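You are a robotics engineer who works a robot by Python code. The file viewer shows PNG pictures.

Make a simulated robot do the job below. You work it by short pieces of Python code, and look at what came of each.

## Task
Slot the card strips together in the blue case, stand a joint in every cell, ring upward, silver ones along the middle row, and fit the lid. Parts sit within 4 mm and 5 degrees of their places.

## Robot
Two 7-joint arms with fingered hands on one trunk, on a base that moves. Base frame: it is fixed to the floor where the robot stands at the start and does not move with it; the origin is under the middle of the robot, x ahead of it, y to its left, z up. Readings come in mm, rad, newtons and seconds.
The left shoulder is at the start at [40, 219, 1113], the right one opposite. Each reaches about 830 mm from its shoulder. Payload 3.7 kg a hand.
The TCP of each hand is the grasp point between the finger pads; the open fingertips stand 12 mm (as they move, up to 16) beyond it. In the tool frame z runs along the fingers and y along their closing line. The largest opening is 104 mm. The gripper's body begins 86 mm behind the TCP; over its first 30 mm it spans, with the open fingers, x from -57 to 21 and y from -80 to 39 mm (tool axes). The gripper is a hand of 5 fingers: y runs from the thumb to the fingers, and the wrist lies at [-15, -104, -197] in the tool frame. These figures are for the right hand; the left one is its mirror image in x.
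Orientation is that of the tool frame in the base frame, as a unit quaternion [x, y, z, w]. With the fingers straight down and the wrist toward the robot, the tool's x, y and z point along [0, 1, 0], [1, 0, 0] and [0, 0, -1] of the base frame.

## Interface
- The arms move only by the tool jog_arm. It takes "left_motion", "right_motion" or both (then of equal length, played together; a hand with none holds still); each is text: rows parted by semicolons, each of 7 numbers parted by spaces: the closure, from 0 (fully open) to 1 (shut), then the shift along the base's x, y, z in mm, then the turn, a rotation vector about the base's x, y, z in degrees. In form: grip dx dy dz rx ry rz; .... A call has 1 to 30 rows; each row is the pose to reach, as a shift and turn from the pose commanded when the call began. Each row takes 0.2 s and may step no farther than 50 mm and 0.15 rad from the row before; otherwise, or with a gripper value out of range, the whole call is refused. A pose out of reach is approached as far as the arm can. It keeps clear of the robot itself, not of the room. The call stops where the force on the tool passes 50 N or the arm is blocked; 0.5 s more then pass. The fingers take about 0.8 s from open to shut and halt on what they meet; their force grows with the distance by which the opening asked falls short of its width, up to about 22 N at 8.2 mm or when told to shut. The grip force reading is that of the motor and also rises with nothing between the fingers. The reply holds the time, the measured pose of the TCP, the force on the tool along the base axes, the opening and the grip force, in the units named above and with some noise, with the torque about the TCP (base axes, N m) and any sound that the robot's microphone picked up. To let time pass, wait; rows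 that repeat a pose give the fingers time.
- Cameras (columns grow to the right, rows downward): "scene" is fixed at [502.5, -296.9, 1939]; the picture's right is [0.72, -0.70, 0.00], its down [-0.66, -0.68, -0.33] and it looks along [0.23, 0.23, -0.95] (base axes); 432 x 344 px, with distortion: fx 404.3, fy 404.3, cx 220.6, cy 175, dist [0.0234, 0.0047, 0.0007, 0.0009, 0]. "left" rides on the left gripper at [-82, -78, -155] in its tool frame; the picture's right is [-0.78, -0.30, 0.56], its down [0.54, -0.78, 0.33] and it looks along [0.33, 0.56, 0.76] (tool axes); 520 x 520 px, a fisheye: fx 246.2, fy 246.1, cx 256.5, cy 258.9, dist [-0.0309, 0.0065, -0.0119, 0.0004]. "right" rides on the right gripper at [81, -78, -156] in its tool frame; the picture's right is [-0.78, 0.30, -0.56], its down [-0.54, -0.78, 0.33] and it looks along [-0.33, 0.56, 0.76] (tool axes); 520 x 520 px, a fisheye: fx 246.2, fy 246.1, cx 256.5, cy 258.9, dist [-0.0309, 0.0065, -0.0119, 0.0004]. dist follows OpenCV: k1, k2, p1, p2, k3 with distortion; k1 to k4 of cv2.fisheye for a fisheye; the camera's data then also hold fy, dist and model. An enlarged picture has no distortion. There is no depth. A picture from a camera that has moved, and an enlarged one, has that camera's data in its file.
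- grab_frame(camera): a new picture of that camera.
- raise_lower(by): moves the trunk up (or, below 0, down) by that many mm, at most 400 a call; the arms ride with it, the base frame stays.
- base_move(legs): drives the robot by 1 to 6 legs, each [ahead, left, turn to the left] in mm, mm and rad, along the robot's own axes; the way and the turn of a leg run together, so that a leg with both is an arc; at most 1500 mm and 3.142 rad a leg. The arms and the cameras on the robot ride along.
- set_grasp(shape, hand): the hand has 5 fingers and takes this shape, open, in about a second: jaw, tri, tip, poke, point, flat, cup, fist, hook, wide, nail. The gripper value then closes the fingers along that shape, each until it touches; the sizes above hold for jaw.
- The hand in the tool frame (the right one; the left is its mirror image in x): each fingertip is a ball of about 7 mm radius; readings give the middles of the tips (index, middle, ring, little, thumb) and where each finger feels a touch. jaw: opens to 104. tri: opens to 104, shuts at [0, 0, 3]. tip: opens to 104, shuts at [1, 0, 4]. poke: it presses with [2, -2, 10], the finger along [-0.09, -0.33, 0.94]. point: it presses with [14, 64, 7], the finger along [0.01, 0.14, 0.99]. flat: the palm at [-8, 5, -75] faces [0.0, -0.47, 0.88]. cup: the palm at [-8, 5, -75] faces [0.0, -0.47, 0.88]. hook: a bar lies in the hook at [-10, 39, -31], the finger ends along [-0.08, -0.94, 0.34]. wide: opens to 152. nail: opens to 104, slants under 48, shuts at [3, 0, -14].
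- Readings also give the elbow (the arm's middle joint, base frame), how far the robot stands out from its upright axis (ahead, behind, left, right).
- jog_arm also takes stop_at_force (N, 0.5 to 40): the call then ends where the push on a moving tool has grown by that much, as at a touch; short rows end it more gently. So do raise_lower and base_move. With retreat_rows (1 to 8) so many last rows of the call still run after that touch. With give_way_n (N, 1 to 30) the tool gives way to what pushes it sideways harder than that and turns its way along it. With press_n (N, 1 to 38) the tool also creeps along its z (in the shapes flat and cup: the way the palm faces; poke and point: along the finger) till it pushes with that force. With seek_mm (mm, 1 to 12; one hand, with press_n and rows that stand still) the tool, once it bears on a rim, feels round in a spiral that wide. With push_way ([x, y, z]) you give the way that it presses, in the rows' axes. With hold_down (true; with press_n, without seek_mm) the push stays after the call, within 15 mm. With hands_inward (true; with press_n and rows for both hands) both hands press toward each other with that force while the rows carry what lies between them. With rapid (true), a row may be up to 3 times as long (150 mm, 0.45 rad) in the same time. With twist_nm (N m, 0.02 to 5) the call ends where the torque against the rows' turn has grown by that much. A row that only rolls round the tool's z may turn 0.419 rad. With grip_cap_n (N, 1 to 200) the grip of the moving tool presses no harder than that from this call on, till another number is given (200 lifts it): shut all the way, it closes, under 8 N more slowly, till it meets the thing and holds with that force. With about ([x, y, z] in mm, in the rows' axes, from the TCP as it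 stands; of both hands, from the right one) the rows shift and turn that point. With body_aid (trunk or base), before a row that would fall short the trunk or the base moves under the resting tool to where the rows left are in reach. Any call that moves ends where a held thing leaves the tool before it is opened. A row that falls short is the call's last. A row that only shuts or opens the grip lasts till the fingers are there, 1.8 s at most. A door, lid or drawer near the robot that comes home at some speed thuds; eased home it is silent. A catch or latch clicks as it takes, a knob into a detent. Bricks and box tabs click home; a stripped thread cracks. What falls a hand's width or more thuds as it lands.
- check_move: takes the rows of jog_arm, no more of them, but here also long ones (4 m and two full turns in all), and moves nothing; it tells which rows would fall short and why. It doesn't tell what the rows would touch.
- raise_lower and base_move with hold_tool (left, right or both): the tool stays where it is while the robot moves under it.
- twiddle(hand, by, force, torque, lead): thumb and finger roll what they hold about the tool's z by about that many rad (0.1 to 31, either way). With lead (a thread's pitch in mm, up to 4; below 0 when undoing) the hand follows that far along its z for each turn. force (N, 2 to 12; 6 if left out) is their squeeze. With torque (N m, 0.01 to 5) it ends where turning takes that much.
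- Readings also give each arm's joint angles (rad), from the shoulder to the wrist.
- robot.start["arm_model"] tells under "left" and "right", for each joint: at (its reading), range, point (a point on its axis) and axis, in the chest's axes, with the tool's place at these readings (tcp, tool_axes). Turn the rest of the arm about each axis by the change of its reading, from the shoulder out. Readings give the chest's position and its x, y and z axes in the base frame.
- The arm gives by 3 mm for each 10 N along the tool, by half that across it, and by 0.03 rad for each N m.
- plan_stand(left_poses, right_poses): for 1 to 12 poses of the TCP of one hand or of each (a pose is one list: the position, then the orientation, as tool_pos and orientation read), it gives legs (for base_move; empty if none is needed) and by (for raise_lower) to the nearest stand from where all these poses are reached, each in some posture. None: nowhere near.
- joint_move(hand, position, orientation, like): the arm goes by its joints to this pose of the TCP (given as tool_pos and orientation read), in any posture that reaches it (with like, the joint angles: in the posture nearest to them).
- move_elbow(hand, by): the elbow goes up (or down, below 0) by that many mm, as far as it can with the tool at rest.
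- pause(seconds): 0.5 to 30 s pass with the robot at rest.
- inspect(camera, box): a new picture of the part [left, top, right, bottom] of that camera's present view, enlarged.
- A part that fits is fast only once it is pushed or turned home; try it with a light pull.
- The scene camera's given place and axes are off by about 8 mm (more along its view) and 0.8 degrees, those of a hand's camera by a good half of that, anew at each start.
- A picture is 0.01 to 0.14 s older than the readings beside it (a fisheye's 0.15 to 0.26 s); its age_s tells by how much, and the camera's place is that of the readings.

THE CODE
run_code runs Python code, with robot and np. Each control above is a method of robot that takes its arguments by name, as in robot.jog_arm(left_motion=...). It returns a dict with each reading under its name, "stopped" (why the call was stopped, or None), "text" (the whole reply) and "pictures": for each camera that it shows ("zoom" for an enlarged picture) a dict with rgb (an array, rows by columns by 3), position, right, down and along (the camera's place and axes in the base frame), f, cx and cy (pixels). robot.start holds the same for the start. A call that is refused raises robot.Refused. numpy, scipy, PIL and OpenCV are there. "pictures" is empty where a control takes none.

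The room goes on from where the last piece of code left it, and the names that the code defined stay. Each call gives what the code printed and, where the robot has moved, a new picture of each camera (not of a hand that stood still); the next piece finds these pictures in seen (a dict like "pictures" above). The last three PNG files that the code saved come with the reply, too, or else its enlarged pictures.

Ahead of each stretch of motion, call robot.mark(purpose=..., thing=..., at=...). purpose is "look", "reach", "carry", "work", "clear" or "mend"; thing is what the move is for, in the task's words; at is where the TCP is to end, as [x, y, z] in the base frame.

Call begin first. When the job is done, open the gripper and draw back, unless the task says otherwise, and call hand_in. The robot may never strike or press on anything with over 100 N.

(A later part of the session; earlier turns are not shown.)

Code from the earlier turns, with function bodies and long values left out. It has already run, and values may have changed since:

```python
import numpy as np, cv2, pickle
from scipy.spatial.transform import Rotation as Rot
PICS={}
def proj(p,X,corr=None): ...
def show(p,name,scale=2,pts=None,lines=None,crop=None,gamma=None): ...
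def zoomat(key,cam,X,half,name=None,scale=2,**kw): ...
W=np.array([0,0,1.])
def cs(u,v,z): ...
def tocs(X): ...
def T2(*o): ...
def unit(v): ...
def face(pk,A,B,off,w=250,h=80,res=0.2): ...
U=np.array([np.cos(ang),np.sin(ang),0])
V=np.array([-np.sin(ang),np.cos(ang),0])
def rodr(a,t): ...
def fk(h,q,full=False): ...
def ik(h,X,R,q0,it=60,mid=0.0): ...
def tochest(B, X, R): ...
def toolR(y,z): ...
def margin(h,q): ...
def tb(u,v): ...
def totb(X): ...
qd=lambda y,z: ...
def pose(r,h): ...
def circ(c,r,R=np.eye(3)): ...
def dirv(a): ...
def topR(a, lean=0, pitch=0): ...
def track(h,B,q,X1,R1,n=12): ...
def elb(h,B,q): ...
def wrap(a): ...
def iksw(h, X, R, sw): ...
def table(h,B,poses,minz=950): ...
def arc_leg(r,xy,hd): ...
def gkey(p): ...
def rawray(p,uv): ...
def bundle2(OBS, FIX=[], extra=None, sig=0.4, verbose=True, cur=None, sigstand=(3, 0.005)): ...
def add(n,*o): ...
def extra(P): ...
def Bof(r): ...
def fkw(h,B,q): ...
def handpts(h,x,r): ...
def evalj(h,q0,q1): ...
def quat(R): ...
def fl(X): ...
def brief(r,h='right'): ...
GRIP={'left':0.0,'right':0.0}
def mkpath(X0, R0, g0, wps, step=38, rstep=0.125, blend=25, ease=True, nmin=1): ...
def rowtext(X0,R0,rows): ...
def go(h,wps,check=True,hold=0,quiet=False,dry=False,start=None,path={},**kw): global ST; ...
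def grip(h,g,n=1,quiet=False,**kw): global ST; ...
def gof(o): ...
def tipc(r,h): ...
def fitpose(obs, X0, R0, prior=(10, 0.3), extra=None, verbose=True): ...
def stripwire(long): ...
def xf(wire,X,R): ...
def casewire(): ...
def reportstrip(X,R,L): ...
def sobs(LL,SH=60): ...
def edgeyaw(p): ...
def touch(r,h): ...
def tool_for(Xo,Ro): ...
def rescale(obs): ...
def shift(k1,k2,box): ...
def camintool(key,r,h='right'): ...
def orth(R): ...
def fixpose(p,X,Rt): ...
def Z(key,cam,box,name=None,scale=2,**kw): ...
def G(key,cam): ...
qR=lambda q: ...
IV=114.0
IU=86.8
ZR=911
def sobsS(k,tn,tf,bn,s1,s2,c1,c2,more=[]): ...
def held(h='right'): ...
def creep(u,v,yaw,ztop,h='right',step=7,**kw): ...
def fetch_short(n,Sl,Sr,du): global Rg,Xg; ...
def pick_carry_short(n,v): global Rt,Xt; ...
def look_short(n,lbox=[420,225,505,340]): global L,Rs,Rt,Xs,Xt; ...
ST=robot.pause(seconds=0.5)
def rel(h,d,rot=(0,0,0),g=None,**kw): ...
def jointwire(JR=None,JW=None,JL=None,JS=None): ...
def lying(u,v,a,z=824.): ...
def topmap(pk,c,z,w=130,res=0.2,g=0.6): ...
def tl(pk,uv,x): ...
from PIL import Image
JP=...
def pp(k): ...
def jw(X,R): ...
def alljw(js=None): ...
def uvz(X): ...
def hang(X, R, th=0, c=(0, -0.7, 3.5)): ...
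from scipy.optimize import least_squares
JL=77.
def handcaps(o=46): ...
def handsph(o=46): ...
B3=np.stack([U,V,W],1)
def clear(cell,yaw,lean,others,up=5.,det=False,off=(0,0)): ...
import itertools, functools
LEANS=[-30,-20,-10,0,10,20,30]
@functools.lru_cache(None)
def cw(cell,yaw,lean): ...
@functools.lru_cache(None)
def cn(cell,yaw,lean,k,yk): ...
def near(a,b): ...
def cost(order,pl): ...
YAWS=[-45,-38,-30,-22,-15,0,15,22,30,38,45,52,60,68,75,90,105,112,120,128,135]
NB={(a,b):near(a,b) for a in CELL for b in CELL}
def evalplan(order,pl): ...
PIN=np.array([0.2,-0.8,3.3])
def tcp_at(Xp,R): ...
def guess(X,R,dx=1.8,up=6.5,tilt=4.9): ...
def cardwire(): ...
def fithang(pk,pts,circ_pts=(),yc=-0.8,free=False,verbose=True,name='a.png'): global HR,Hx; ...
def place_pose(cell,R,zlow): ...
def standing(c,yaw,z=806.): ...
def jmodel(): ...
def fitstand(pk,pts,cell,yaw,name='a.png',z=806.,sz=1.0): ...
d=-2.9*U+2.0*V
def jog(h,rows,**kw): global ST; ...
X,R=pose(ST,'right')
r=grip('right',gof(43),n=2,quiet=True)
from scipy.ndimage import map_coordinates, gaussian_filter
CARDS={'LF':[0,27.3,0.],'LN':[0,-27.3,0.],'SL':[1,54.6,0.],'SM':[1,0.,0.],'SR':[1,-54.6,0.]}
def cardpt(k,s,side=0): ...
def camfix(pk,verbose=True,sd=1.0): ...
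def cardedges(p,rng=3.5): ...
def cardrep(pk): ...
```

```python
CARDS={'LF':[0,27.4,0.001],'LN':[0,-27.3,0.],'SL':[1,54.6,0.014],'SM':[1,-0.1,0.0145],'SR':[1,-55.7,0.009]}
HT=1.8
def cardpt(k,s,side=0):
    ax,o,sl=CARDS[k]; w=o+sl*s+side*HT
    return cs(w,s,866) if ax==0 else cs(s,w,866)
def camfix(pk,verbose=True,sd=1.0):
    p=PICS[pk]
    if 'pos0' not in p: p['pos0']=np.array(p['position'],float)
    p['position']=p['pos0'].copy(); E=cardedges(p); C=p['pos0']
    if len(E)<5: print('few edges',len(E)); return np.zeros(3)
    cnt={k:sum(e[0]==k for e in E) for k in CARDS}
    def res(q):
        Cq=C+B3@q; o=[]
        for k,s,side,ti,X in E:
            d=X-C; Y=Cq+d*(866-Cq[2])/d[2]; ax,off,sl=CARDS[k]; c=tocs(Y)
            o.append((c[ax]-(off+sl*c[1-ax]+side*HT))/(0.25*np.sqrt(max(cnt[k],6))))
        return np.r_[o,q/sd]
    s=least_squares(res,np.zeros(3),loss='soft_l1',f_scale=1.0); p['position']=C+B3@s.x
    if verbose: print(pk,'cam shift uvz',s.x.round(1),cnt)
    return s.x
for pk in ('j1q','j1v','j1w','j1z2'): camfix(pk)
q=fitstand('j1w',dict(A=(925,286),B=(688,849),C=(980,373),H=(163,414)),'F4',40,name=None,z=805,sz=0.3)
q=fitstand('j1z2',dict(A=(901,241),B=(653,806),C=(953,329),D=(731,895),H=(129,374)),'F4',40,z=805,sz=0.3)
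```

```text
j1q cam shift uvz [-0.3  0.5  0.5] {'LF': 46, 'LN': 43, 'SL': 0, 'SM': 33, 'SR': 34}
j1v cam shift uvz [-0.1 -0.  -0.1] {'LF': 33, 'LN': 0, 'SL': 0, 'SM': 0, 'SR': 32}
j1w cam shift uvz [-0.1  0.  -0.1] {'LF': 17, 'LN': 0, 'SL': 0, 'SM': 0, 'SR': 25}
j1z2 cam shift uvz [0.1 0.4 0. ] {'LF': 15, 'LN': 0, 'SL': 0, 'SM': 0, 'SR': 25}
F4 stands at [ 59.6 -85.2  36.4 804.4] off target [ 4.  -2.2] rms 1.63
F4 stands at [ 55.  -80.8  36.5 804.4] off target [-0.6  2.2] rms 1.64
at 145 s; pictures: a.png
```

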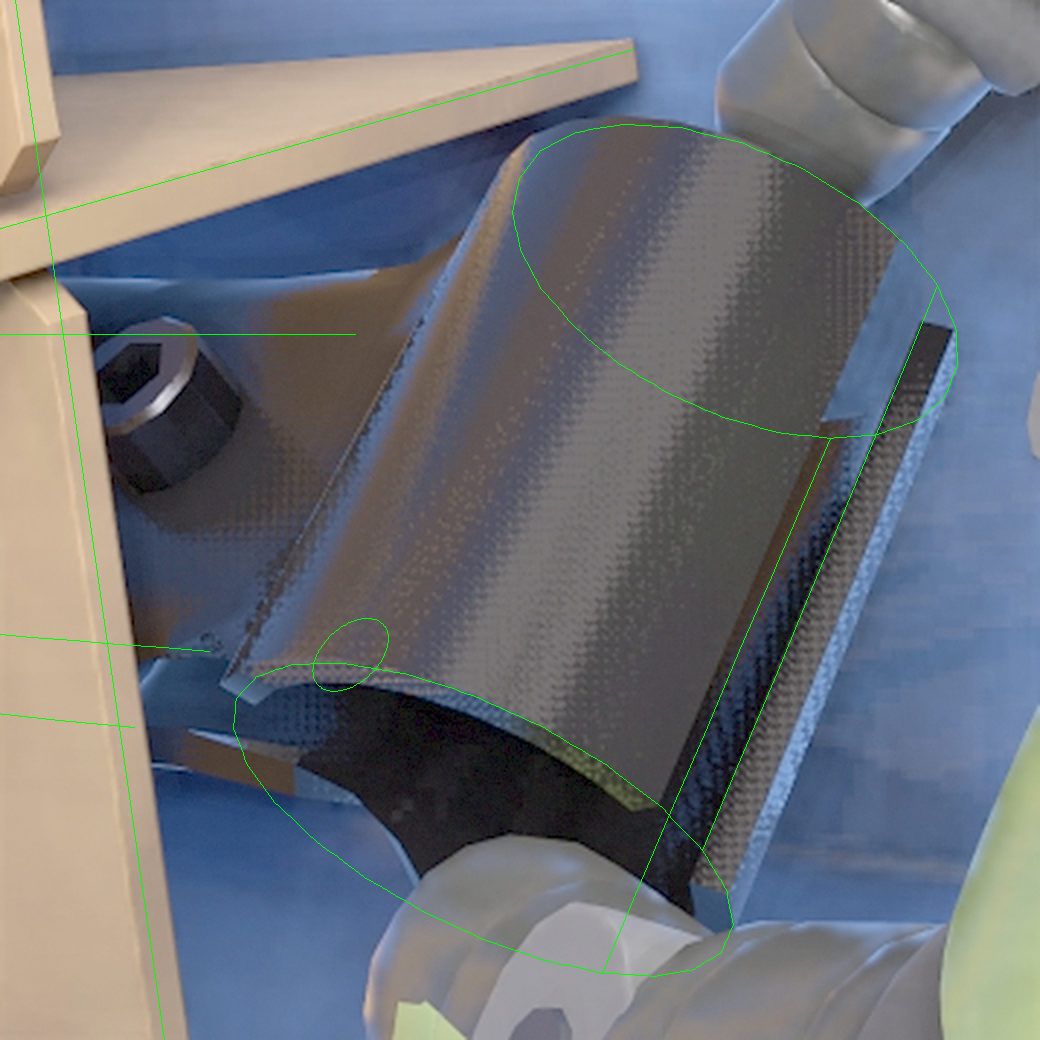

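```python
import cv2
from scipy.optimize import minimize
ZF=804.6
CU=[-55.5,0,55.5]; CV=[82.8,27.3,-27.3,-82.8]
CELL={n+str(j+1):(CU[i],CV[j]) for i,n in enumerate('NMF') for j in range(4)}
STOOD={'F4':(55.0,-80.8,36.5)}
tt=np.linspace(0,2*np.pi,32,endpoint=False)
def jparts():
    ring=np.vstack([np.c_[np.full(32,x),15.6*np.cos(tt),15.6*np.sin(tt)] for x in (20,-20)])
    sock=np.vstack([np.c_[15.8*np.cos(tt),np.full(32,y),15.8*np.sin(tt)] for y in (-77,-42)])
    neck=np.array([(a*x,y,b*6.5) for a in (1,-1) for b in (1,-1) for x,y in ((15.3,-42),(15.8,-20),(17,-13))])
    return [ring,sock,neck]
JPARTS=jparts()
def silmask(p,X,R,ss=3,box=None):
    h,w=p['rgb'].shape[:2]; m=np.zeros((h*ss,w*ss),np.uint8)
    for Q in JPARTS:
        uv=(proj(p,Q@R.T+X)+0.5)*ss-0.5
        cv2.fillConvexPoly(m,cv2.convexHull(np.round(uv*16).astype(np.int32)),255,shift=4)
    return cv2.resize(m,(w,h),interpolation=cv2.INTER_AREA)/255.
SILVER=(6,7,9,11)
def fitlying(pk,j,verbose=True,ignore=None):
    p=PICS[pk]; im=p['rgb'].astype(float); m0=silmask(p,*lying(*JP[j]))
    sc=np.linalg.norm(np.diff(proj(p,np.array([lying(*JP[j])[0],lying(*JP[j])[0]+U])),axis=0))
    k=int(9*sc)*2+1; near_=cv2.dilate((m0>0.5).astype(np.uint8),np.ones((k,k)))>0
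    oth=sum(silmask(p,*lying(*JP[i])) for i in JP if i!=j and np.hypot(JP[i][0]-JP[j][0],JP[i][1]-JP[j][1])<200)+0*m0
    near_&=~(cv2.dilate((oth>0.1).astype(np.uint8),np.ones((int(2*sc)*2+1,)*2))>0)
    bg=np.median(im[near_&(m0<0.01)],axis=0); L=im.sum(2)/bg.sum(); ch=(im[...,0]-im[...,2])/(im.sum(2)+10)/((bg[0]-bg[2])/bg.sum())
    fg=np.clip((0.75-ch)/0.4,0,1) if j in SILVER else np.clip((0.72-L)/0.3,0,1)
    if j in SILVER: fg=np.maximum(fg,np.clip((0.55-L)/0.2,0,1))
    f=lambda q:((silmask(p,*lying(*q))*(1-2*fg))[near_]).sum()
    q0=np.array(JP[j],float)
    s=minimize(f,q0,method='Nelder-Mead',options=dict(initial_simplex=np.vstack([q0,q0+np.diag([2,2,2])]),xatol=0.05,fatol=0.05,maxfev=220))
    if verbose: print('J',j,np.round(JP[j],1),'->',s.x.round(1))
    return tuple(s.x)
def scenefit(js,name='a.png'):
    ims=[]
    for j in js:
        u,v,a=JP[j]; zoomat('sJ%d'%j,'scene',tb(u,v)+824*W-30*dirv(a),27,None)
        JP[j]=fitlying('sJ%d'%j,j); show(PICS['sJ%d'%j],'_t.png',scale=1.5,lines=alljw([j]),gamma=0.6); ims.append(np.array(Image.open('_t.png').convert('RGB')))
    while len(ims)%2: ims.append(ims[0]*0)
    Image.fromarray(np.vstack([np.hstack(ims[i:i+2]) for i in range(0,len(ims),2)])).save(name)
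    import os; os.remove('_t.png')
del JP[1]
scenefit([3,4,8,10])
```

```text
J 3 [ 908 -302  -28] -> [ 907.2 -301.3  -26.8]
Traceback (most recent call last):
  File "code119", line 44, in <module>
    scenefit([3,4,8,10])
    ~~~~~~~~^^^^^^^^^^^^
  File "code119", line 39, in scenefit
    JP[j]=fitlying('sJ%d'%j,j); show(PICS['sJ%d'%j],'_t.png',scale=1.5,lines=alljw([j]),gamma=0.6); ims.append(np.array(Image.open('_t.png').convert('RGB')))
                                ~~~~^^^^^^^^^^^^^^^^^^^^^^^^^^^^^^^^^^^^^^^^^^^^^^^^^^^^^^^^^^^^^^
TypeError: 'float' object cannot be interpreted as an integer
at 145 s; pictures: 418_zoom.png
```

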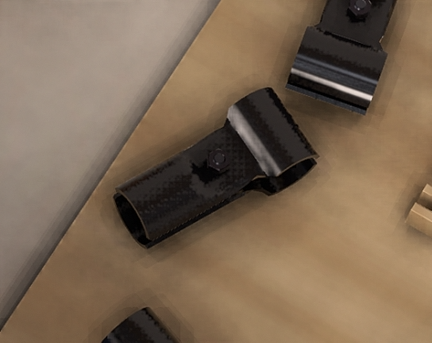

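```python
def scenefit(js,name='a.png'):
    import os
    ims=[]
    for j in js:
        u,v,a=JP[j]; zoomat('sJ%d'%j,'scene',tb(u,v)+824*W-30*dirv(a),27,None)
        JP[j]=fitlying('sJ%d'%j,j); show(PICS['sJ%d'%j],name,scale=2,lines=alljw([j]),gamma=0.6); ims.append(np.array(Image.open(name).convert('RGB'))[60:-60,110:-110])
    while len(ims)%2: ims.append(ims[0]*0)
    Image.fromarray(np.vstack([np.hstack(ims[i:i+2]) for i in range(0,len(ims),2)])).save(name)
scenefit([3,4,8,9])
zoomat('sb','scene',tb(760,-560)+824*W,40,'b.png',gamma=0.6,lines=alljw())
```

```text
J 3 [ 907.2 -301.3  -26.8] -> [ 907.2 -301.2  -26.7]
J 4 [ 959 -311 -169] -> [ 955.7 -310.5 -169.1]
J 8 [1013 -418   84] -> [1005.6 -417.6   84.4]
J 9 [ 925 -602 -171] -> [ 922.7 -601.6 -170.1]
at 145 s; pictures: a.png, b.png
```

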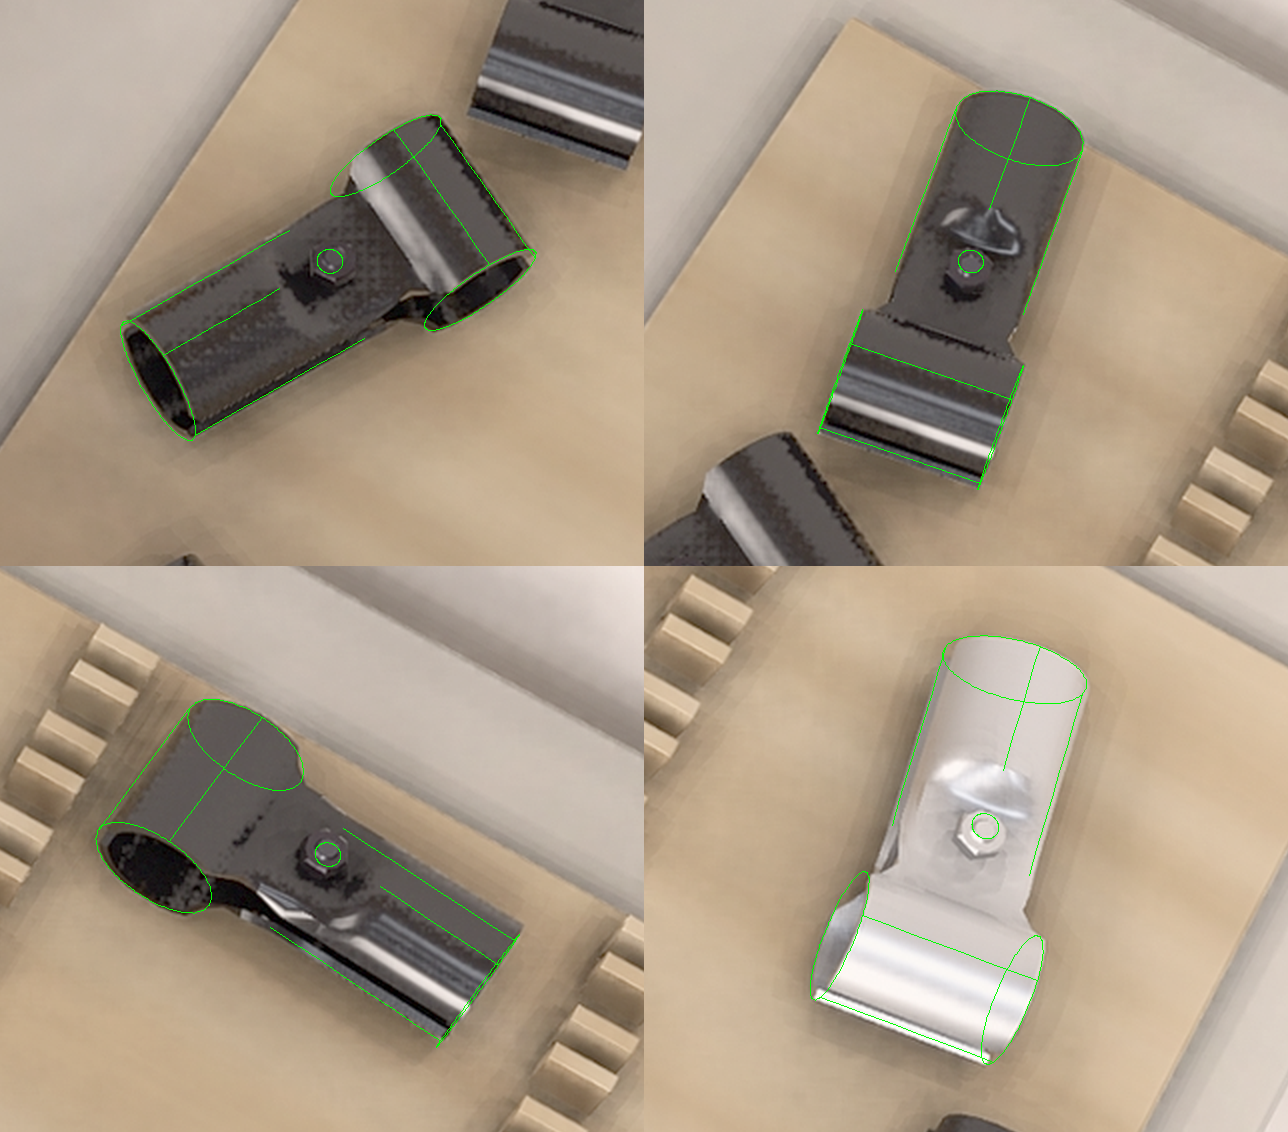

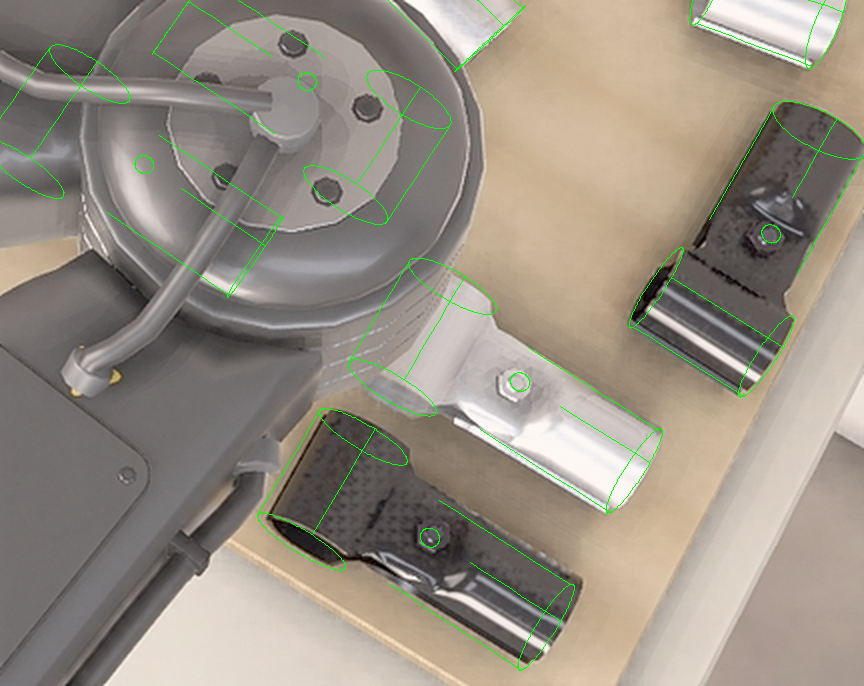

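```python
HS=handsph(43)
def clear2(c,yaw,lean,stood,off=None,up=6.5):
    if off is None: off=4.0*np.sign(lean)
    R=B3.T@topR(yaw,lean); xh=np.array([-np.sin(np.radians(yaw)),np.cos(np.radians(yaw))]); c=np.r_[np.array(c)+off*xh,ZF+JL+up]
    Q=(HS[:,:3]-[0,0,3.5])@R.T+c; r=HS[:,3]
    Q=np.vstack([Q+[0,0,dz] for dz in (0,6,12,20,35)]); r=np.tile(r,5)
    def ring(d,z):
        dx=np.maximum(d,0)+np.maximum(-d-4.5,0); return np.hypot(dx,np.maximum(z-ZR,0))
    dw=min((ring(IU-np.abs(Q[:,0]),Q[:,2])-r).min(),(ring(IV-np.abs(Q[:,1]),Q[:,2])-r).min())
    dn=99
    for (u,v,yw) in stood:
        d=Q-np.r_[u,v,ZF+JL]; a=np.array([np.cos(np.radians(yw)),np.sin(np.radians(yw)),0]); s=d@a
        rad=np.linalg.norm(d-s[:,None]*a,axis=1)
        dn=min(dn,(np.hypot(np.maximum(np.abs(s)-20,0),np.maximum(rad-15.8,0))-r).min())
    return dw,dn
@functools.lru_cache(None)
def cw(cell,yaw,lean): return clear2(CELL[cell],yaw,lean,[])[0]
@functools.lru_cache(None)
def cn(cell,yaw,lean,k): return clear2(CELL[cell],yaw,lean,[k])[1]
def evalplan(order,pl):
    o=[]
    for i,c in enumerate(order):
        y,l=pl[c]; o.append(min([cw(c,y,l)]+[cn(c,y,l,(*CELL[k],pl[k][0])) for k in order[:i] if NB[c,k]]+[cn(c,y,l,s) for k,s in STOOD.items() if NB[c,k]]))
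    return np.array(o)
def cost(order,pl): return np.sum(np.exp(-evalplan(order,pl)/3))+0.001*sum(abs(pl[c][1]) for c in order)
def plan(order0=None,seeds=4,N=4000):
    todo=[c for c in CELL if c not in STOOD]; n=len(todo)
    CAND={c:[(y,l) for y in YAWS for l in LEANS if cw(c,y,l)>2] for c in todo}
    for seed in range(seeds):
        rng=np.random.default_rng(seed)
        order=list(order0 or rng.permutation(todo)); pl={c:CAND[c][rng.integers(len(CAND[c]))] for c in todo}; cur=cost(order,pl)
        for it in range(N):
            T=0.3*(0.002/0.3)**(it/N); o2=list(order); p2=dict(pl)
            if order0 is None and rng.random()<0.35:
                c=o2.pop(rng.integers(n)); o2.insert(rng.integers(n),c)
            else: c=o2[rng.integers(n)]
            if rng.random()<0.8: p2[c]=CAND[c][rng.integers(len(CAND[c]))]
            c2=cost(o2,p2)
            if c2<cur or rng.random()<np.exp((cur-c2)/T): order,pl,cur=o2,p2,c2
        print(round(cur,2),' '.join('%s(%d,%d)%.1f'%(c,*pl[c],e) for c,e in zip(order,evalplan(order,pl))))
plan(); print()
plan(['F3','F2','F1','N4','N3','N2','N1','M4','M1','M3','M2'],2)
plan(['F3','F2','N2','N3','M4','M1','F1','N1','N4','M3','M2'],2)
```

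```text
1.74 M1(15,-10)19.0 M3(-15,0)27.1 M4(30,20)9.5 M2(-15,0)22.7 N1(45,-30)4.1 N2(60,-20)11.4 F3(60,10)10.5 F2(60,10)8.5 F1(135,20)1.8 N3(60,-10)8.6 N4(-45,20)1.8
2.16 M1(15,-10)19.0 N1(45,-30)4.1 F3(60,10)10.5 M3(120,-10)11.8 M2(-15,0)22.0 N4(-45,30)4.6 F2(60,10)8.5 N3(120,-20)11.6 N2(120,0)2.1 F1(135,20)1.8 M4(-45,20)3.3
1.75 M1(15,-10)19.0 N2(68,-10)13.9 N3(52,-30)8.4 F3(60,10)10.5 M3(60,0)24.4 M4(30,30)9.4 N1(45,-30)4.1 F2(52,30)9.0 F1(135,20)1.8 N4(-45,20)1.8 M2(38,0)13.2
2.05 M3(60,0)37.4 M2(22,0)22.6 M1(-22,-10)13.8 F1(135,30)4.6 N2(60,-20)11.9 N3(60,-10)8.6 M4(30,20)9.5 F3(60,10)10.5 F2(45,20)2.4 N1(45,-20)2.0 N4(-45,20)1.8

2.46 F3(60,10)10.5 F2(52,30)9.0 F1(135,20)1.8 N4(-45,30)4.6 N3(120,-20)11.6 N2(120,-10)8.2 N1(45,-20)1.9 M4(-45,20)3.3 M1(45,-20)2.6 M3(128,0)12.0 M2(-45,-10)11.3
2.49 F3(52,30)9.0 F2(60,10)10.5 F1(135,20)1.8 N4(-45,30)4.6 N3(120,-20)11.6 N2(128,-30)8.3 N1(45,-20)2.0 M4(-45,20)3.3 M1(45,-20)2.6 M3(-45,0)10.2 M2(135,10)11.2
1.77 F3(60,10)10.5 F2(52,30)9.0 N2(68,-10)13.9 N3(52,-30)8.4 M4(30,20)9.5 M1(15,-10)16.0 F1(135,20)1.8 N1(45,-30)4.1 N4(-45,20)1.8 M3(45,10)12.5 M2(45,0)12.9
1.78 F3(60,10)10.5 F2(52,30)9.0 N2(60,-20)11.9 N3(60,-10)8.6 M4(30,20)9.5 M1(22,-10)14.1 F1(135,20)1.8 N1(45,-30)4.1 N4(-45,20)1.8 M3(45,10)12.6 M2(52,0)12.1
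at 145 s; pictures: none, as the robot has not moved
```

```python
def jyaw(j,near=45):
    y=JP[j][2]+90
    return y-180*round((y-near)/180)
def reach(j,zb,yaw=None,op=54,up=55,via=None,hover=0,dry=False):
    # leave the case, then down round ring of joint j; zb = height of the fingertip balls
    X0,R0=pose(ST,'right'); yaw=jyaw(j) if yaw is None else yaw; Rg=topR(yaw)
    Xg=tb(*JP[j][:2])+zb*W-Rg@np.array([0,0,3.3])+hover*W
    X1=X0+up*W-0.25*up*(R0[:,2]-R0[2,2]*W); X1[2]=max(X1[2],948)
    col='silver' if j in SILVER else 'black'
    sl=Rot.from_matrix(Rg@R0.T).as_rotvec()
    # point where the case wall is behind the hand
    d=Xg-X1; d[2]=0; L=np.linalg.norm(d); s=next(s for s in np.linspace(0,1,101) if tocs(X1+s*d)[1]<-IV-45 or tocs(X1+s*d)[0]>IU+45 or s==1)
    X2=X1+s*d; R2=Rot.from_rotvec(sl*min(1,max(s,0.55))).as_matrix()@R0
    wps=[(X0+0.5*(X1-X0),R0,GRIP['right']),(X1,R0,GRIP['right']),(X2,R2,gof(op)),(Xg+55*W,Rg,gof(op)),(Xg+8*W,Rg,gof(op)),(Xg,Rg,gof(op))]
    if dry: return go('right',wps,dry=True,path=dict(step=32))
    robot.mark(purpose='reach',thing=col+' joint',at=Xg.tolist())
    r=go('right',wps,hold=1,path=dict(step=32))
    X,R=pose(ST,'right')
    zoomat('g%d'%j,'right',X+R@np.array([0,0,0]),55,'a.png',gamma=0.5,lines=alljw([j]))
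    return r
print(jyaw(3)); o=reach(3,823.6,dry=True); print(type(o), o if o is None else len(o))
```

```text
63.26690652969027
CHECK 13 every row is in reach
<class 'str'> 21
at 145 s; pictures: scene
```

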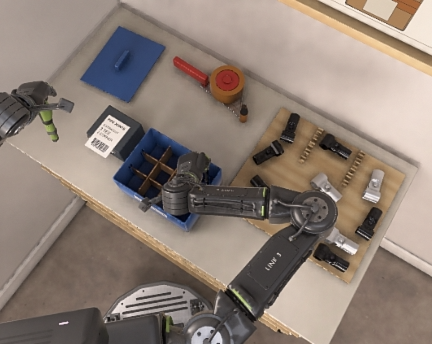

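```python
def reachwps(j,zb,yaw=None,op=54,up=55,hover=0):
    X0,R0=pose(ST,'right'); yaw=jyaw(j) if yaw is None else yaw; Rg=topR(yaw)
    Xg=tb(*JP[j][:2])+zb*W-Rg@np.array([0,0,3.3])+hover*W
    X1=X0+up*W-0.25*up*(R0[:,2]-R0[2,2]*W); X1[2]=max(X1[2],948)
    sl=Rot.from_matrix(Rg@R0.T).as_rotvec()
    d=Xg-X1; d[2]=0; s=next(s for s in np.linspace(0,1,101) if tocs(X1+s*d)[1]<-IV-45 or tocs(X1+s*d)[0]>IU+45 or s==1)
    X2=X1+s*d; R2=Rot.from_rotvec(sl*min(1,max(s,0.55))).as_matrix()@R0
    return [(X1,R0,GRIP['right'],15),(X2,R2,gof(op)),(Xg+55*W,Rg,gof(op)),(Xg+8*W,Rg,gof(op)),(Xg,Rg,gof(op))]
def showpath(wps,**kw):
    X0,R0=pose(ST,'right')
    for X,R,g in mkpath(X0,R0,GRIP['right'],wps,**kw): print(np.r_[tocs(X)[:2],X[2]].round(0),round(np.degrees(np.arctan2(R[:,1]@V,R[:,1]@U))),round(np.degrees(np.arccos(-R[2,2]))),round(104*(1-g)))
showpath(reachwps(3,823.6),step=32)
```

```text
[ 50. -75. 910.] 45 24 43
[ 49. -74. 940.] 45 24 43
[ 68. -86. 948.] 47 21 46
[  95. -102.  948.] 51 17 49
[ 122. -119.  947.] 54 13 53
[ 148. -135.  940.] 56 10 54
[ 172. -150.  927.] 58 7 54
[ 197. -166.  915.] 59 5 54
[ 222. -181.  902.] 61 3 54
[ 246. -196.  889.] 62 1 54
[ 259. -204.  867.] 63 0 54
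[ 260. -205.  836.] 63 0 54
[ 260. -205.  827.] 63 0 54
at 145 s; pictures: none, as the robot has not moved
```

```python
def reach(j,zb,step=32,**kw):
    wps=reachwps(j,zb,**kw)
    robot.mark(purpose='reach',thing=('silver' if j in SILVER else 'black')+' joint',at=wps[-1][0].tolist())
    r=go('right',wps,hold=1,path=dict(step=step))
    X,R=pose(ST,'right')
    zoomat('g%d'%j,'right',X,55,'a.png',gamma=0.5,lines=alljw([j]))
    return r
def stoodwire(): return sum([jw(*standing(s[:2],s[2],ZF))[:2]+jw(*standing(s[:2],s[2],ZF))[3:4] for s in STOOD.values()],[])
r=reach(3,823.6)
zoomat('sc','scene',cs(0,0,890),55,'b.png',gamma=0.5,lines=stoodwire())
```

```text
t 148.0 stopped None | tcp uvz [ 907.2 -301.3  826.6] case [ 260.1 -205. ] yaw 63.4 z-axis [0.001, -0.003, -1.0] | F [-0.7, 0.8, 0.5] M [0.04, 0.01, 0.0] open 53.1 gf 0.2
   q [1.42, 1.31, -1.66, 1.3, 1.94, -0.75, -0.58] elbow [ 644. -574. 1097.] chest z 1115.1 tips [[-0.6, 34.3, 4.6], [-9.4, -3.8, -47.4], [-25.5, -6.6, -54.7], [-36.0, -8.0, -61.2], [-0.3, -35.0, 3.2]]
   > right joints allow a turn about the tool's z of: [2.967, -0.873]
   err [ 0.1 -0.1 -0.3] [-0.13, -0.1, 0.12] rows 14
at 148 s; pictures: scene, right, a.png, b.png
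```

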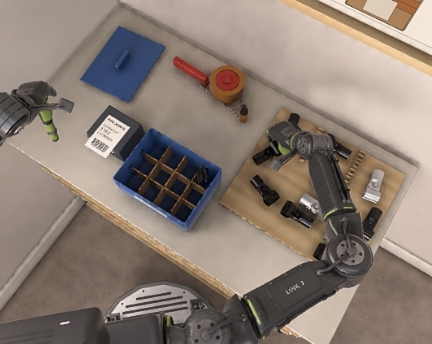

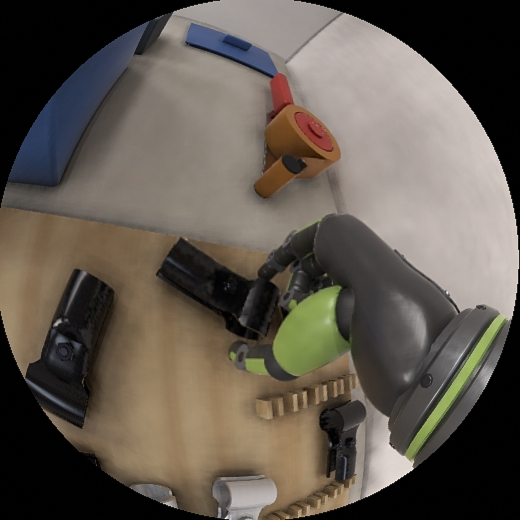

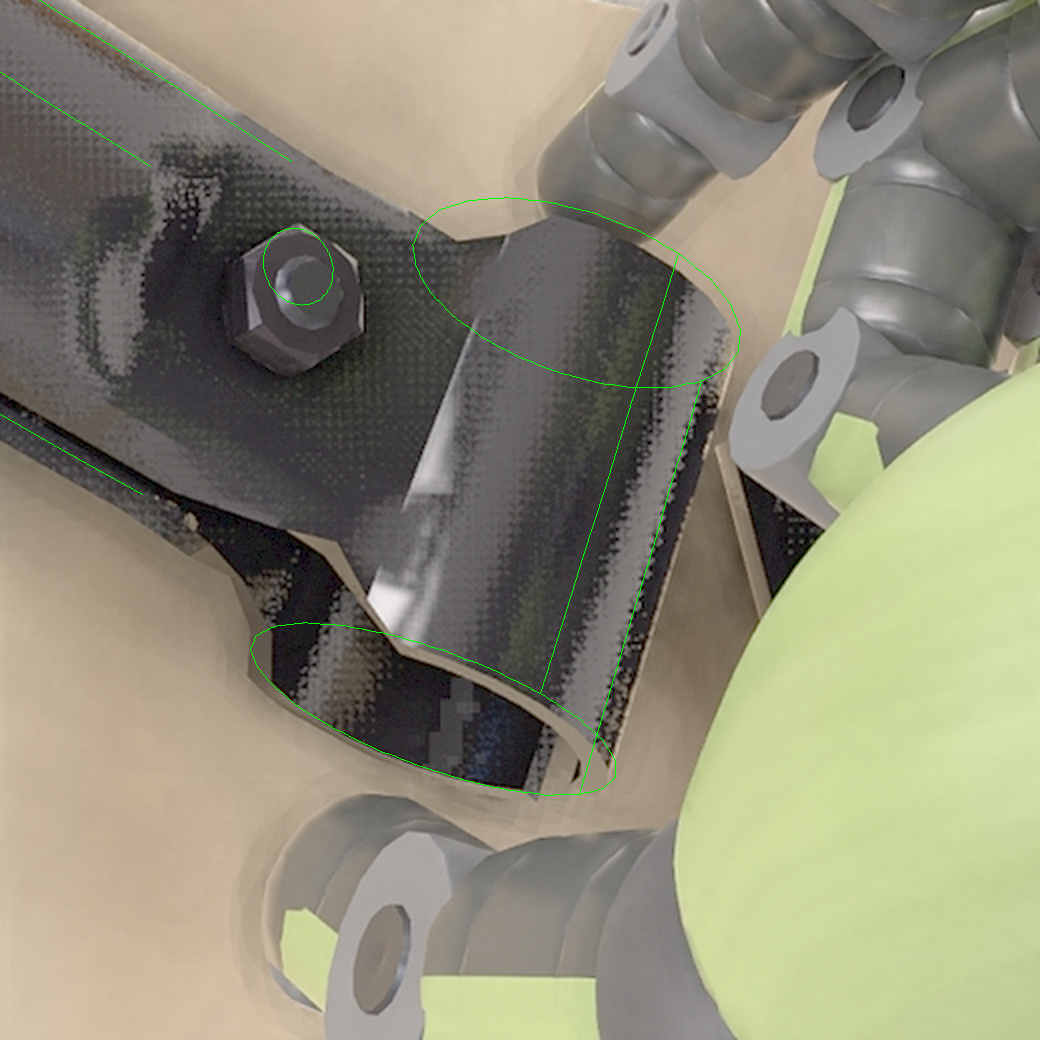

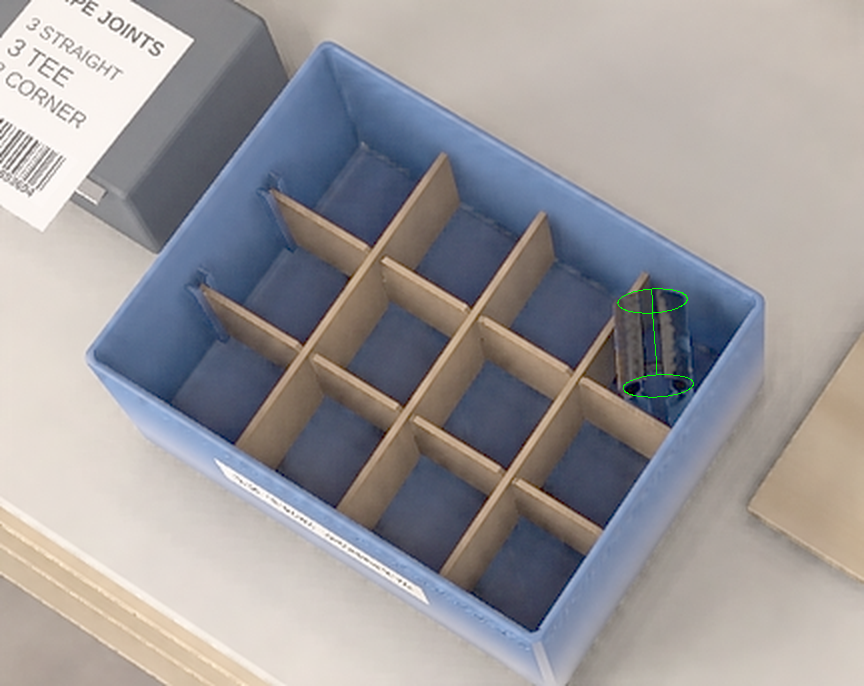

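```python
def carry(j,cell,yaw,lean,off=3.,zh=965,step=22,cap=3,pre=None):
    global PL
    col='silver' if j in SILVER else 'black'
    r=grip('right',1.0,grip_cap_n=cap,quiet=True)
    print('closed: open',r['right_opening'],'gf',r['right_grasp_force'],r.get('right_touch'))
    assert 34<r['right_opening']<41
    X0,R0=pose(ST,'right'); s=-dirv(JP[j][2]); Rp=topR(yaw,lean); xh=dirv(yaw+90)
    Xpin=cs(*CELL[cell],0)+off*xh; PL=(j,cell,yaw,lean)
    robot.mark(purpose='carry',thing=col+' joint',at=tcp_at(Xpin+888*W,Rp).tolist())
    sl=Rot.from_matrix(Rp@R0.T).as_rotvec(); Rs=lambda f:Rot.from_rotvec(sl*f).as_matrix()@R0
    A=X0+36*s+112*W; Bp=Xpin+1014*W
    d=Bp-A; d[2]=0; f=next(f for f in np.linspace(0,1,101) if (tocs(A+f*d)[1]>-IV-50 and tocs(A+f*d)[0]<IU+50) or f==1)
    M=A+f*d; M[2]=1014
    fr=np.linalg.norm(M-A)/(np.linalg.norm(M-A)+np.linalg.norm(Bp-M))
    wps=[(X0+10*s+35*W,R0,1.0),(X0+28*s+72*W,R0,1.0),(A,R0,1.0),(tcp_at(M,Rs(fr)),Rs(fr),1.0),(tcp_at(Bp,Rp),Rp,1.0,12),(tcp_at(Xpin+zh*W,Rp),Rp,1.0)]
    n=len(mkpath(X0,R0,1.0,wps,step=step,rstep=0.12))
    while n>27:
        step+=1; n=len(mkpath(X0,R0,1.0,wps,step=step,rstep=0.14))
    r=go('right',wps,hold=3,path=dict(step=step,rstep=0.12 if step<=22 else 0.14))
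    X,R=pose(ST,'right')
    zoomat('h%d'%j,'right',X-36*W,50 if lean>-5 else 42,'a.png',gamma=0.5 if col=='black' else 1.0)
    zoomat('hw%d'%j,'right',X-70*W,90,'b.png',gamma=0.6,lines=cardwire()+stoodwire()); camfix('hw%d'%j)
    del JP[j]
    return r
r=carry(3,'F3',60,10)
```

```text
closed: open 37.1 gf 2.9 [[0.2, 19.1, 4.1], None, None, None, [0.4, -20.9, 3.0]]
t 154.4 stopped None | tcp uvz [ 699.3 -121.3  970.2] case [ 52.2 -25. ] yaw 60.2 z-axis [0.148, -0.085, -0.985] | F [-0.1, -0.9, -2.1] M [0.0, 0.03, 0.0] open 35.8 gf 3.2
   q [1.8, 1.04, -1.66, 2.1, 1.17, -1.24, 0.76] elbow [ 672. -493. 1154.] chest z 1111.6 tips [[-0.1, 24.1, 3.9], [-7.7, -4.0, -53.0], [-24.7, -6.5, -60.8], [-35.7, -7.1, -66.1], [-0.5, -27.1, 3.6]]
   > left_mean force: [0.2, 0.5, -0.06]
   > right_mean force: [-0.15, -0.05, -1.18]
   > right_touch: [[0.1, 19.2, 4.1], -, -, -, [-0.1, -21.6, 3.0]]
   > right joints allow a turn about the tool's z of: [2.618, -3.491]
   err [-0.8 -0.3  1.9] [0.03, 0.15, 0.21] rows 24
hw3 cam shift uvz [-0.5  1.1  0.4] {'LF': 63, 'LN': 57, 'SL': 45, 'SM': 45, 'SR': 39}
at 154 s; pictures: scene, right, a.png, b.png
```

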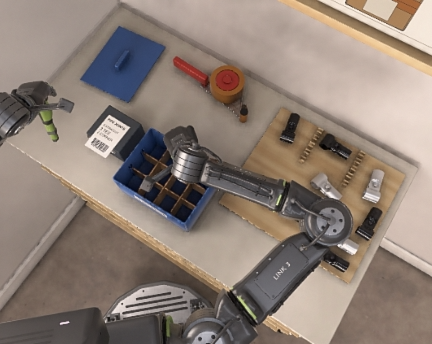

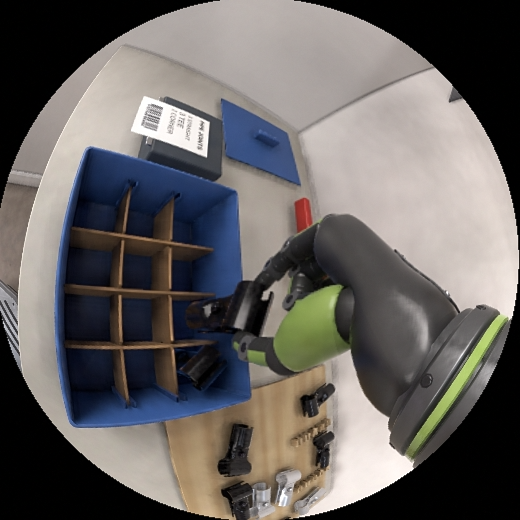

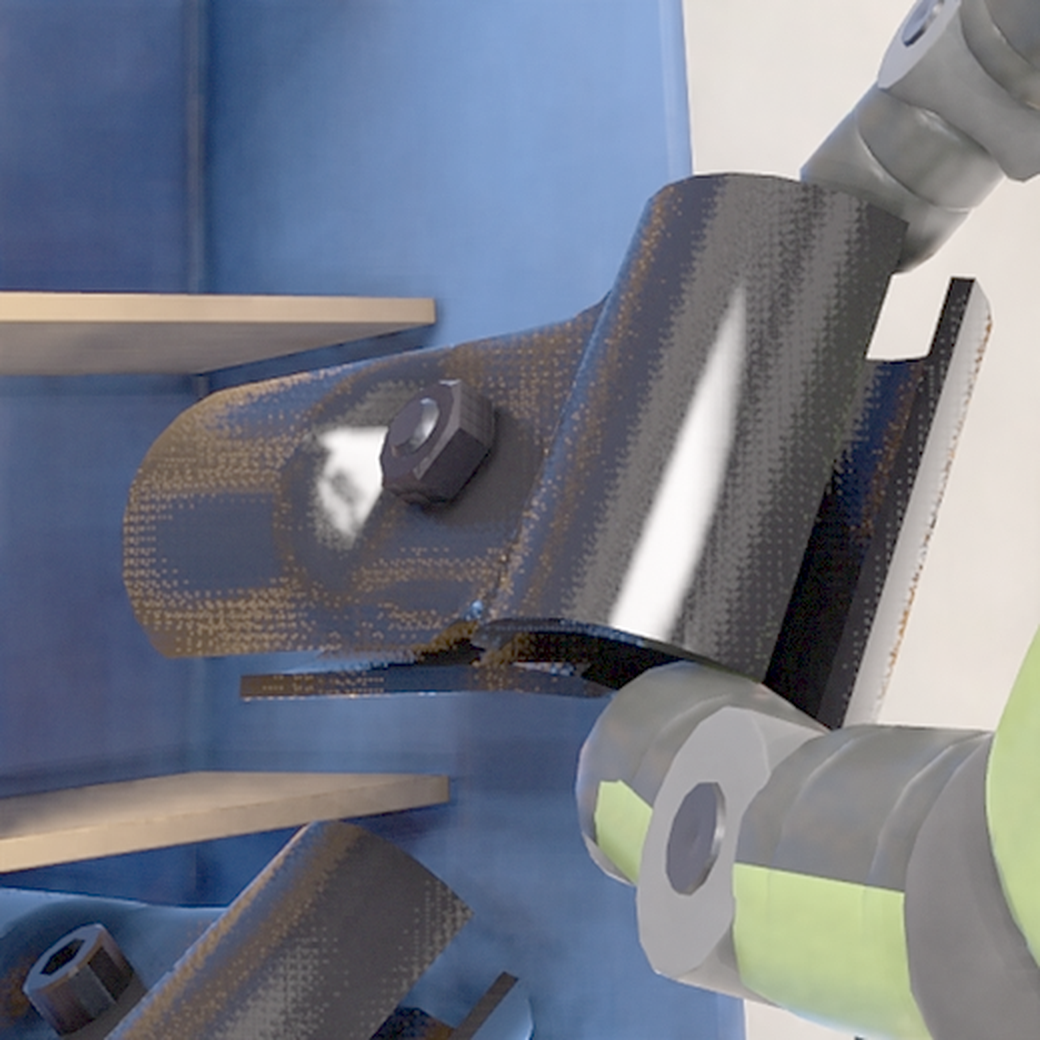

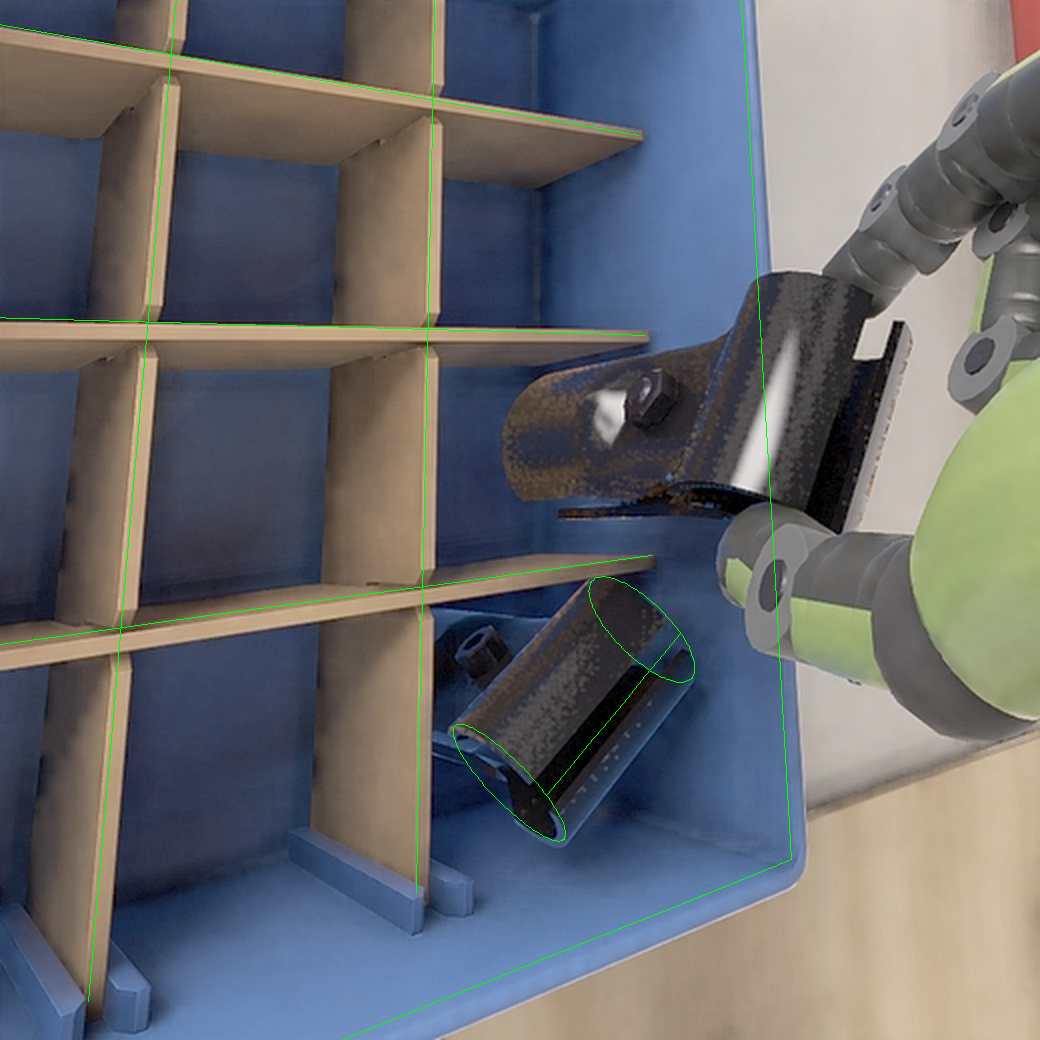

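```python
def measure(pts,circ,name='a.png'):
    global DLT
    j,cell,yaw,lean=PL
    X,R=fithang('h%d'%j,pts,circ,name=name)
    p=PICS['hw%d'%j]; sh=np.array(p['position'])-p['pos0']
    ax=R[:,1]; tilt=np.arccos(ax[2]); Fo=X-JL*ax+sh
    DLT=cs(*CELL[cell],ZF+15.8*np.sin(tilt))-Fo
    Xt,Rt=pose(ST,'right'); Xp=Xt+Rt@PIN+sh+DLT
    print('move uvz',(B3.T@DLT).round(1),'final pinch',np.r_[tocs(Xp)[:2],Xp[2]].round(1),'clear wall/neighbour',np.round(clear2(tocs(Xp)[:2],yaw,lean,list(STOOD.values()),off=0,up=Xp[2]-ZF-JL),1))
measure(dict(A=(908,222),C=(974,279),E=(170,657),F=(241,699),N=(413,423)),[(123,540),(135,478),(190,410)])
```

```text
ring centre tool [-1.4 -0.8 12. ] pinch in joint frame [ 0.   8.2 -3.2] model [ 4.3  4.6 77.  15.1] rms 1.72
foot-pinch (xh,y,z) [ -1.9  -0.7 -85.3] tilt top->xh -0.9, ->y 0.5 foot case [ 53.4 -27.4 881.6] ring case [ 54.7 -27.5 958.6]
move uvz [  2.6  -1.  -77.2] final pinch [ 54.2 -25.8 890.2] clear wall/neighbour [ 8.3 10.6]
at 154 s; pictures: a.png
```

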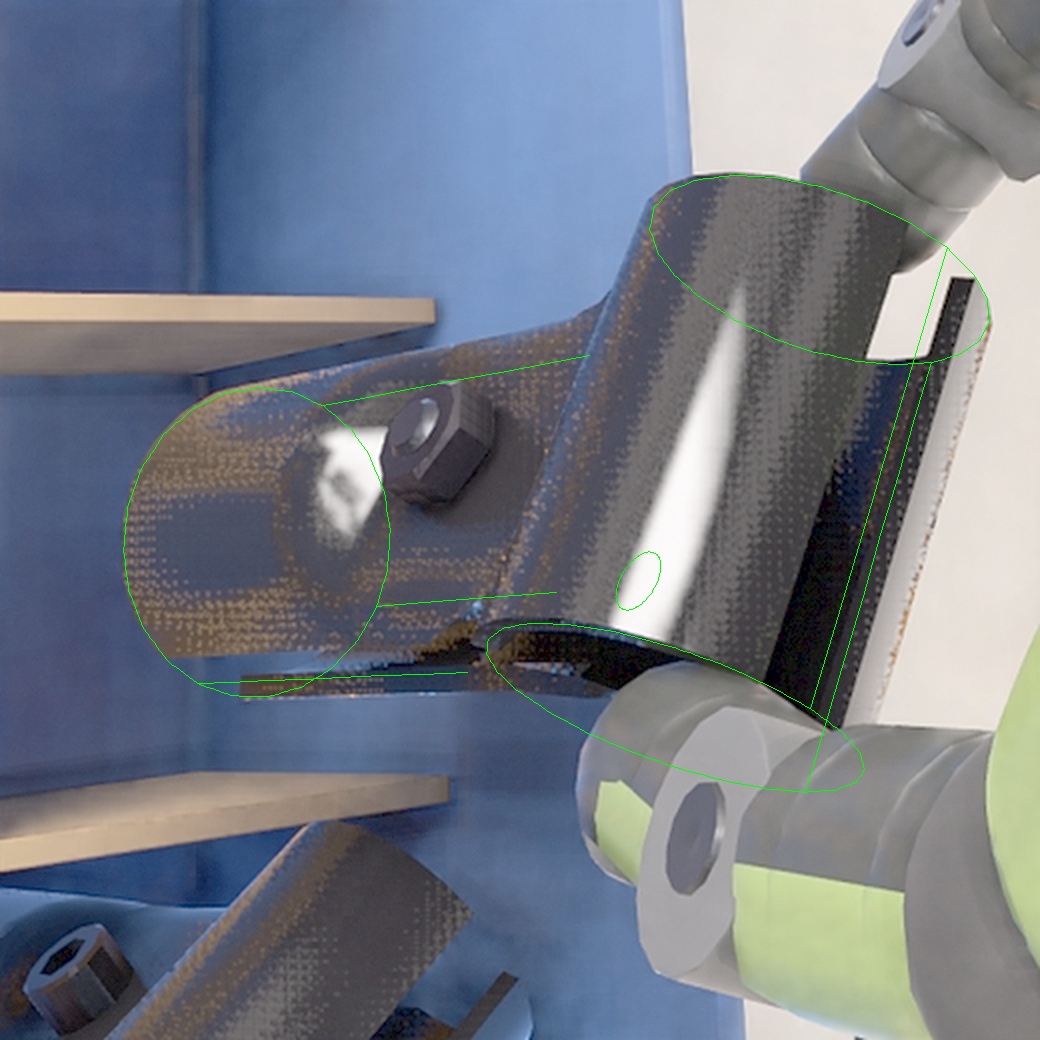

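```python
def lower(release=True,op=43,extra=0.):
    j,cell,yaw,lean=PL; col='silver' if j in SILVER else 'black'
    X0,R0=pose(ST,'right'); D=DLT-extra*W; h=D-D[2]*W; dz=-D[2]
    robot.mark(purpose='carry',thing=col+' joint',at=(X0+D).tolist())
    rows=[]
    for f,fh in ((0.09,0.4),(0.27,0.85),(0.48,1),(0.69,1),(0.86,1),(0.96,1),(1,1)): rows.append([1,*(h*fh-f*dz*W),0,0,0])
    r=jog('right',rows); print('down: F',r['right_wrist_force'],'stopped',r['stopped'],'tcp',np.r_[tocs(pose(r,'right')[0])[:2],pose(r,'right')[0][2]].round(1))
    X,R=pose(ST,'right')
    zoomat('d%d'%j,'right',X-22*W,60,'b.png',gamma=0.5 if col=='black' else 0.9,lines=jw(*held()))
    if release: letgo(op)
def letgo(op=43):
    j,cell,yaw,lean=PL; col='silver' if j in SILVER else 'black'
    X,R=pose(ST,'right')
    robot.mark(purpose='clear',thing=col+' joint',at=X.tolist())
    r=grip('right',gof(op),n=2,quiet=True); print('open',r['right_opening'],'F',r['right_wrist_force'],r.get('right_touch'),r.get('sound'))
    X,R=pose(ST,'right')
    zoomat('e%d'%j,'right',X-22*W,60,None); camfix('e%d'%j)
    show(PICS['e%d'%j],'a.png',gamma=0.5 if col=='black' else 0.9,lines=jw(*standing(CELL[cell],yaw,ZF)))
lower()
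```

```text
down: F [-0.2, 0.0, 1.8] stopped None tcp [ 55.1 -25.  894.2]
open 42.1 F [-0.1, -0.5, -0.4] None None
e3 cam shift uvz [-2.   0.8  0.5] {'LF': 32, 'LN': 0, 'SL': 0, 'SM': 15, 'SR': 10}
at 158 s; pictures: scene, right, b.png, a.png
```

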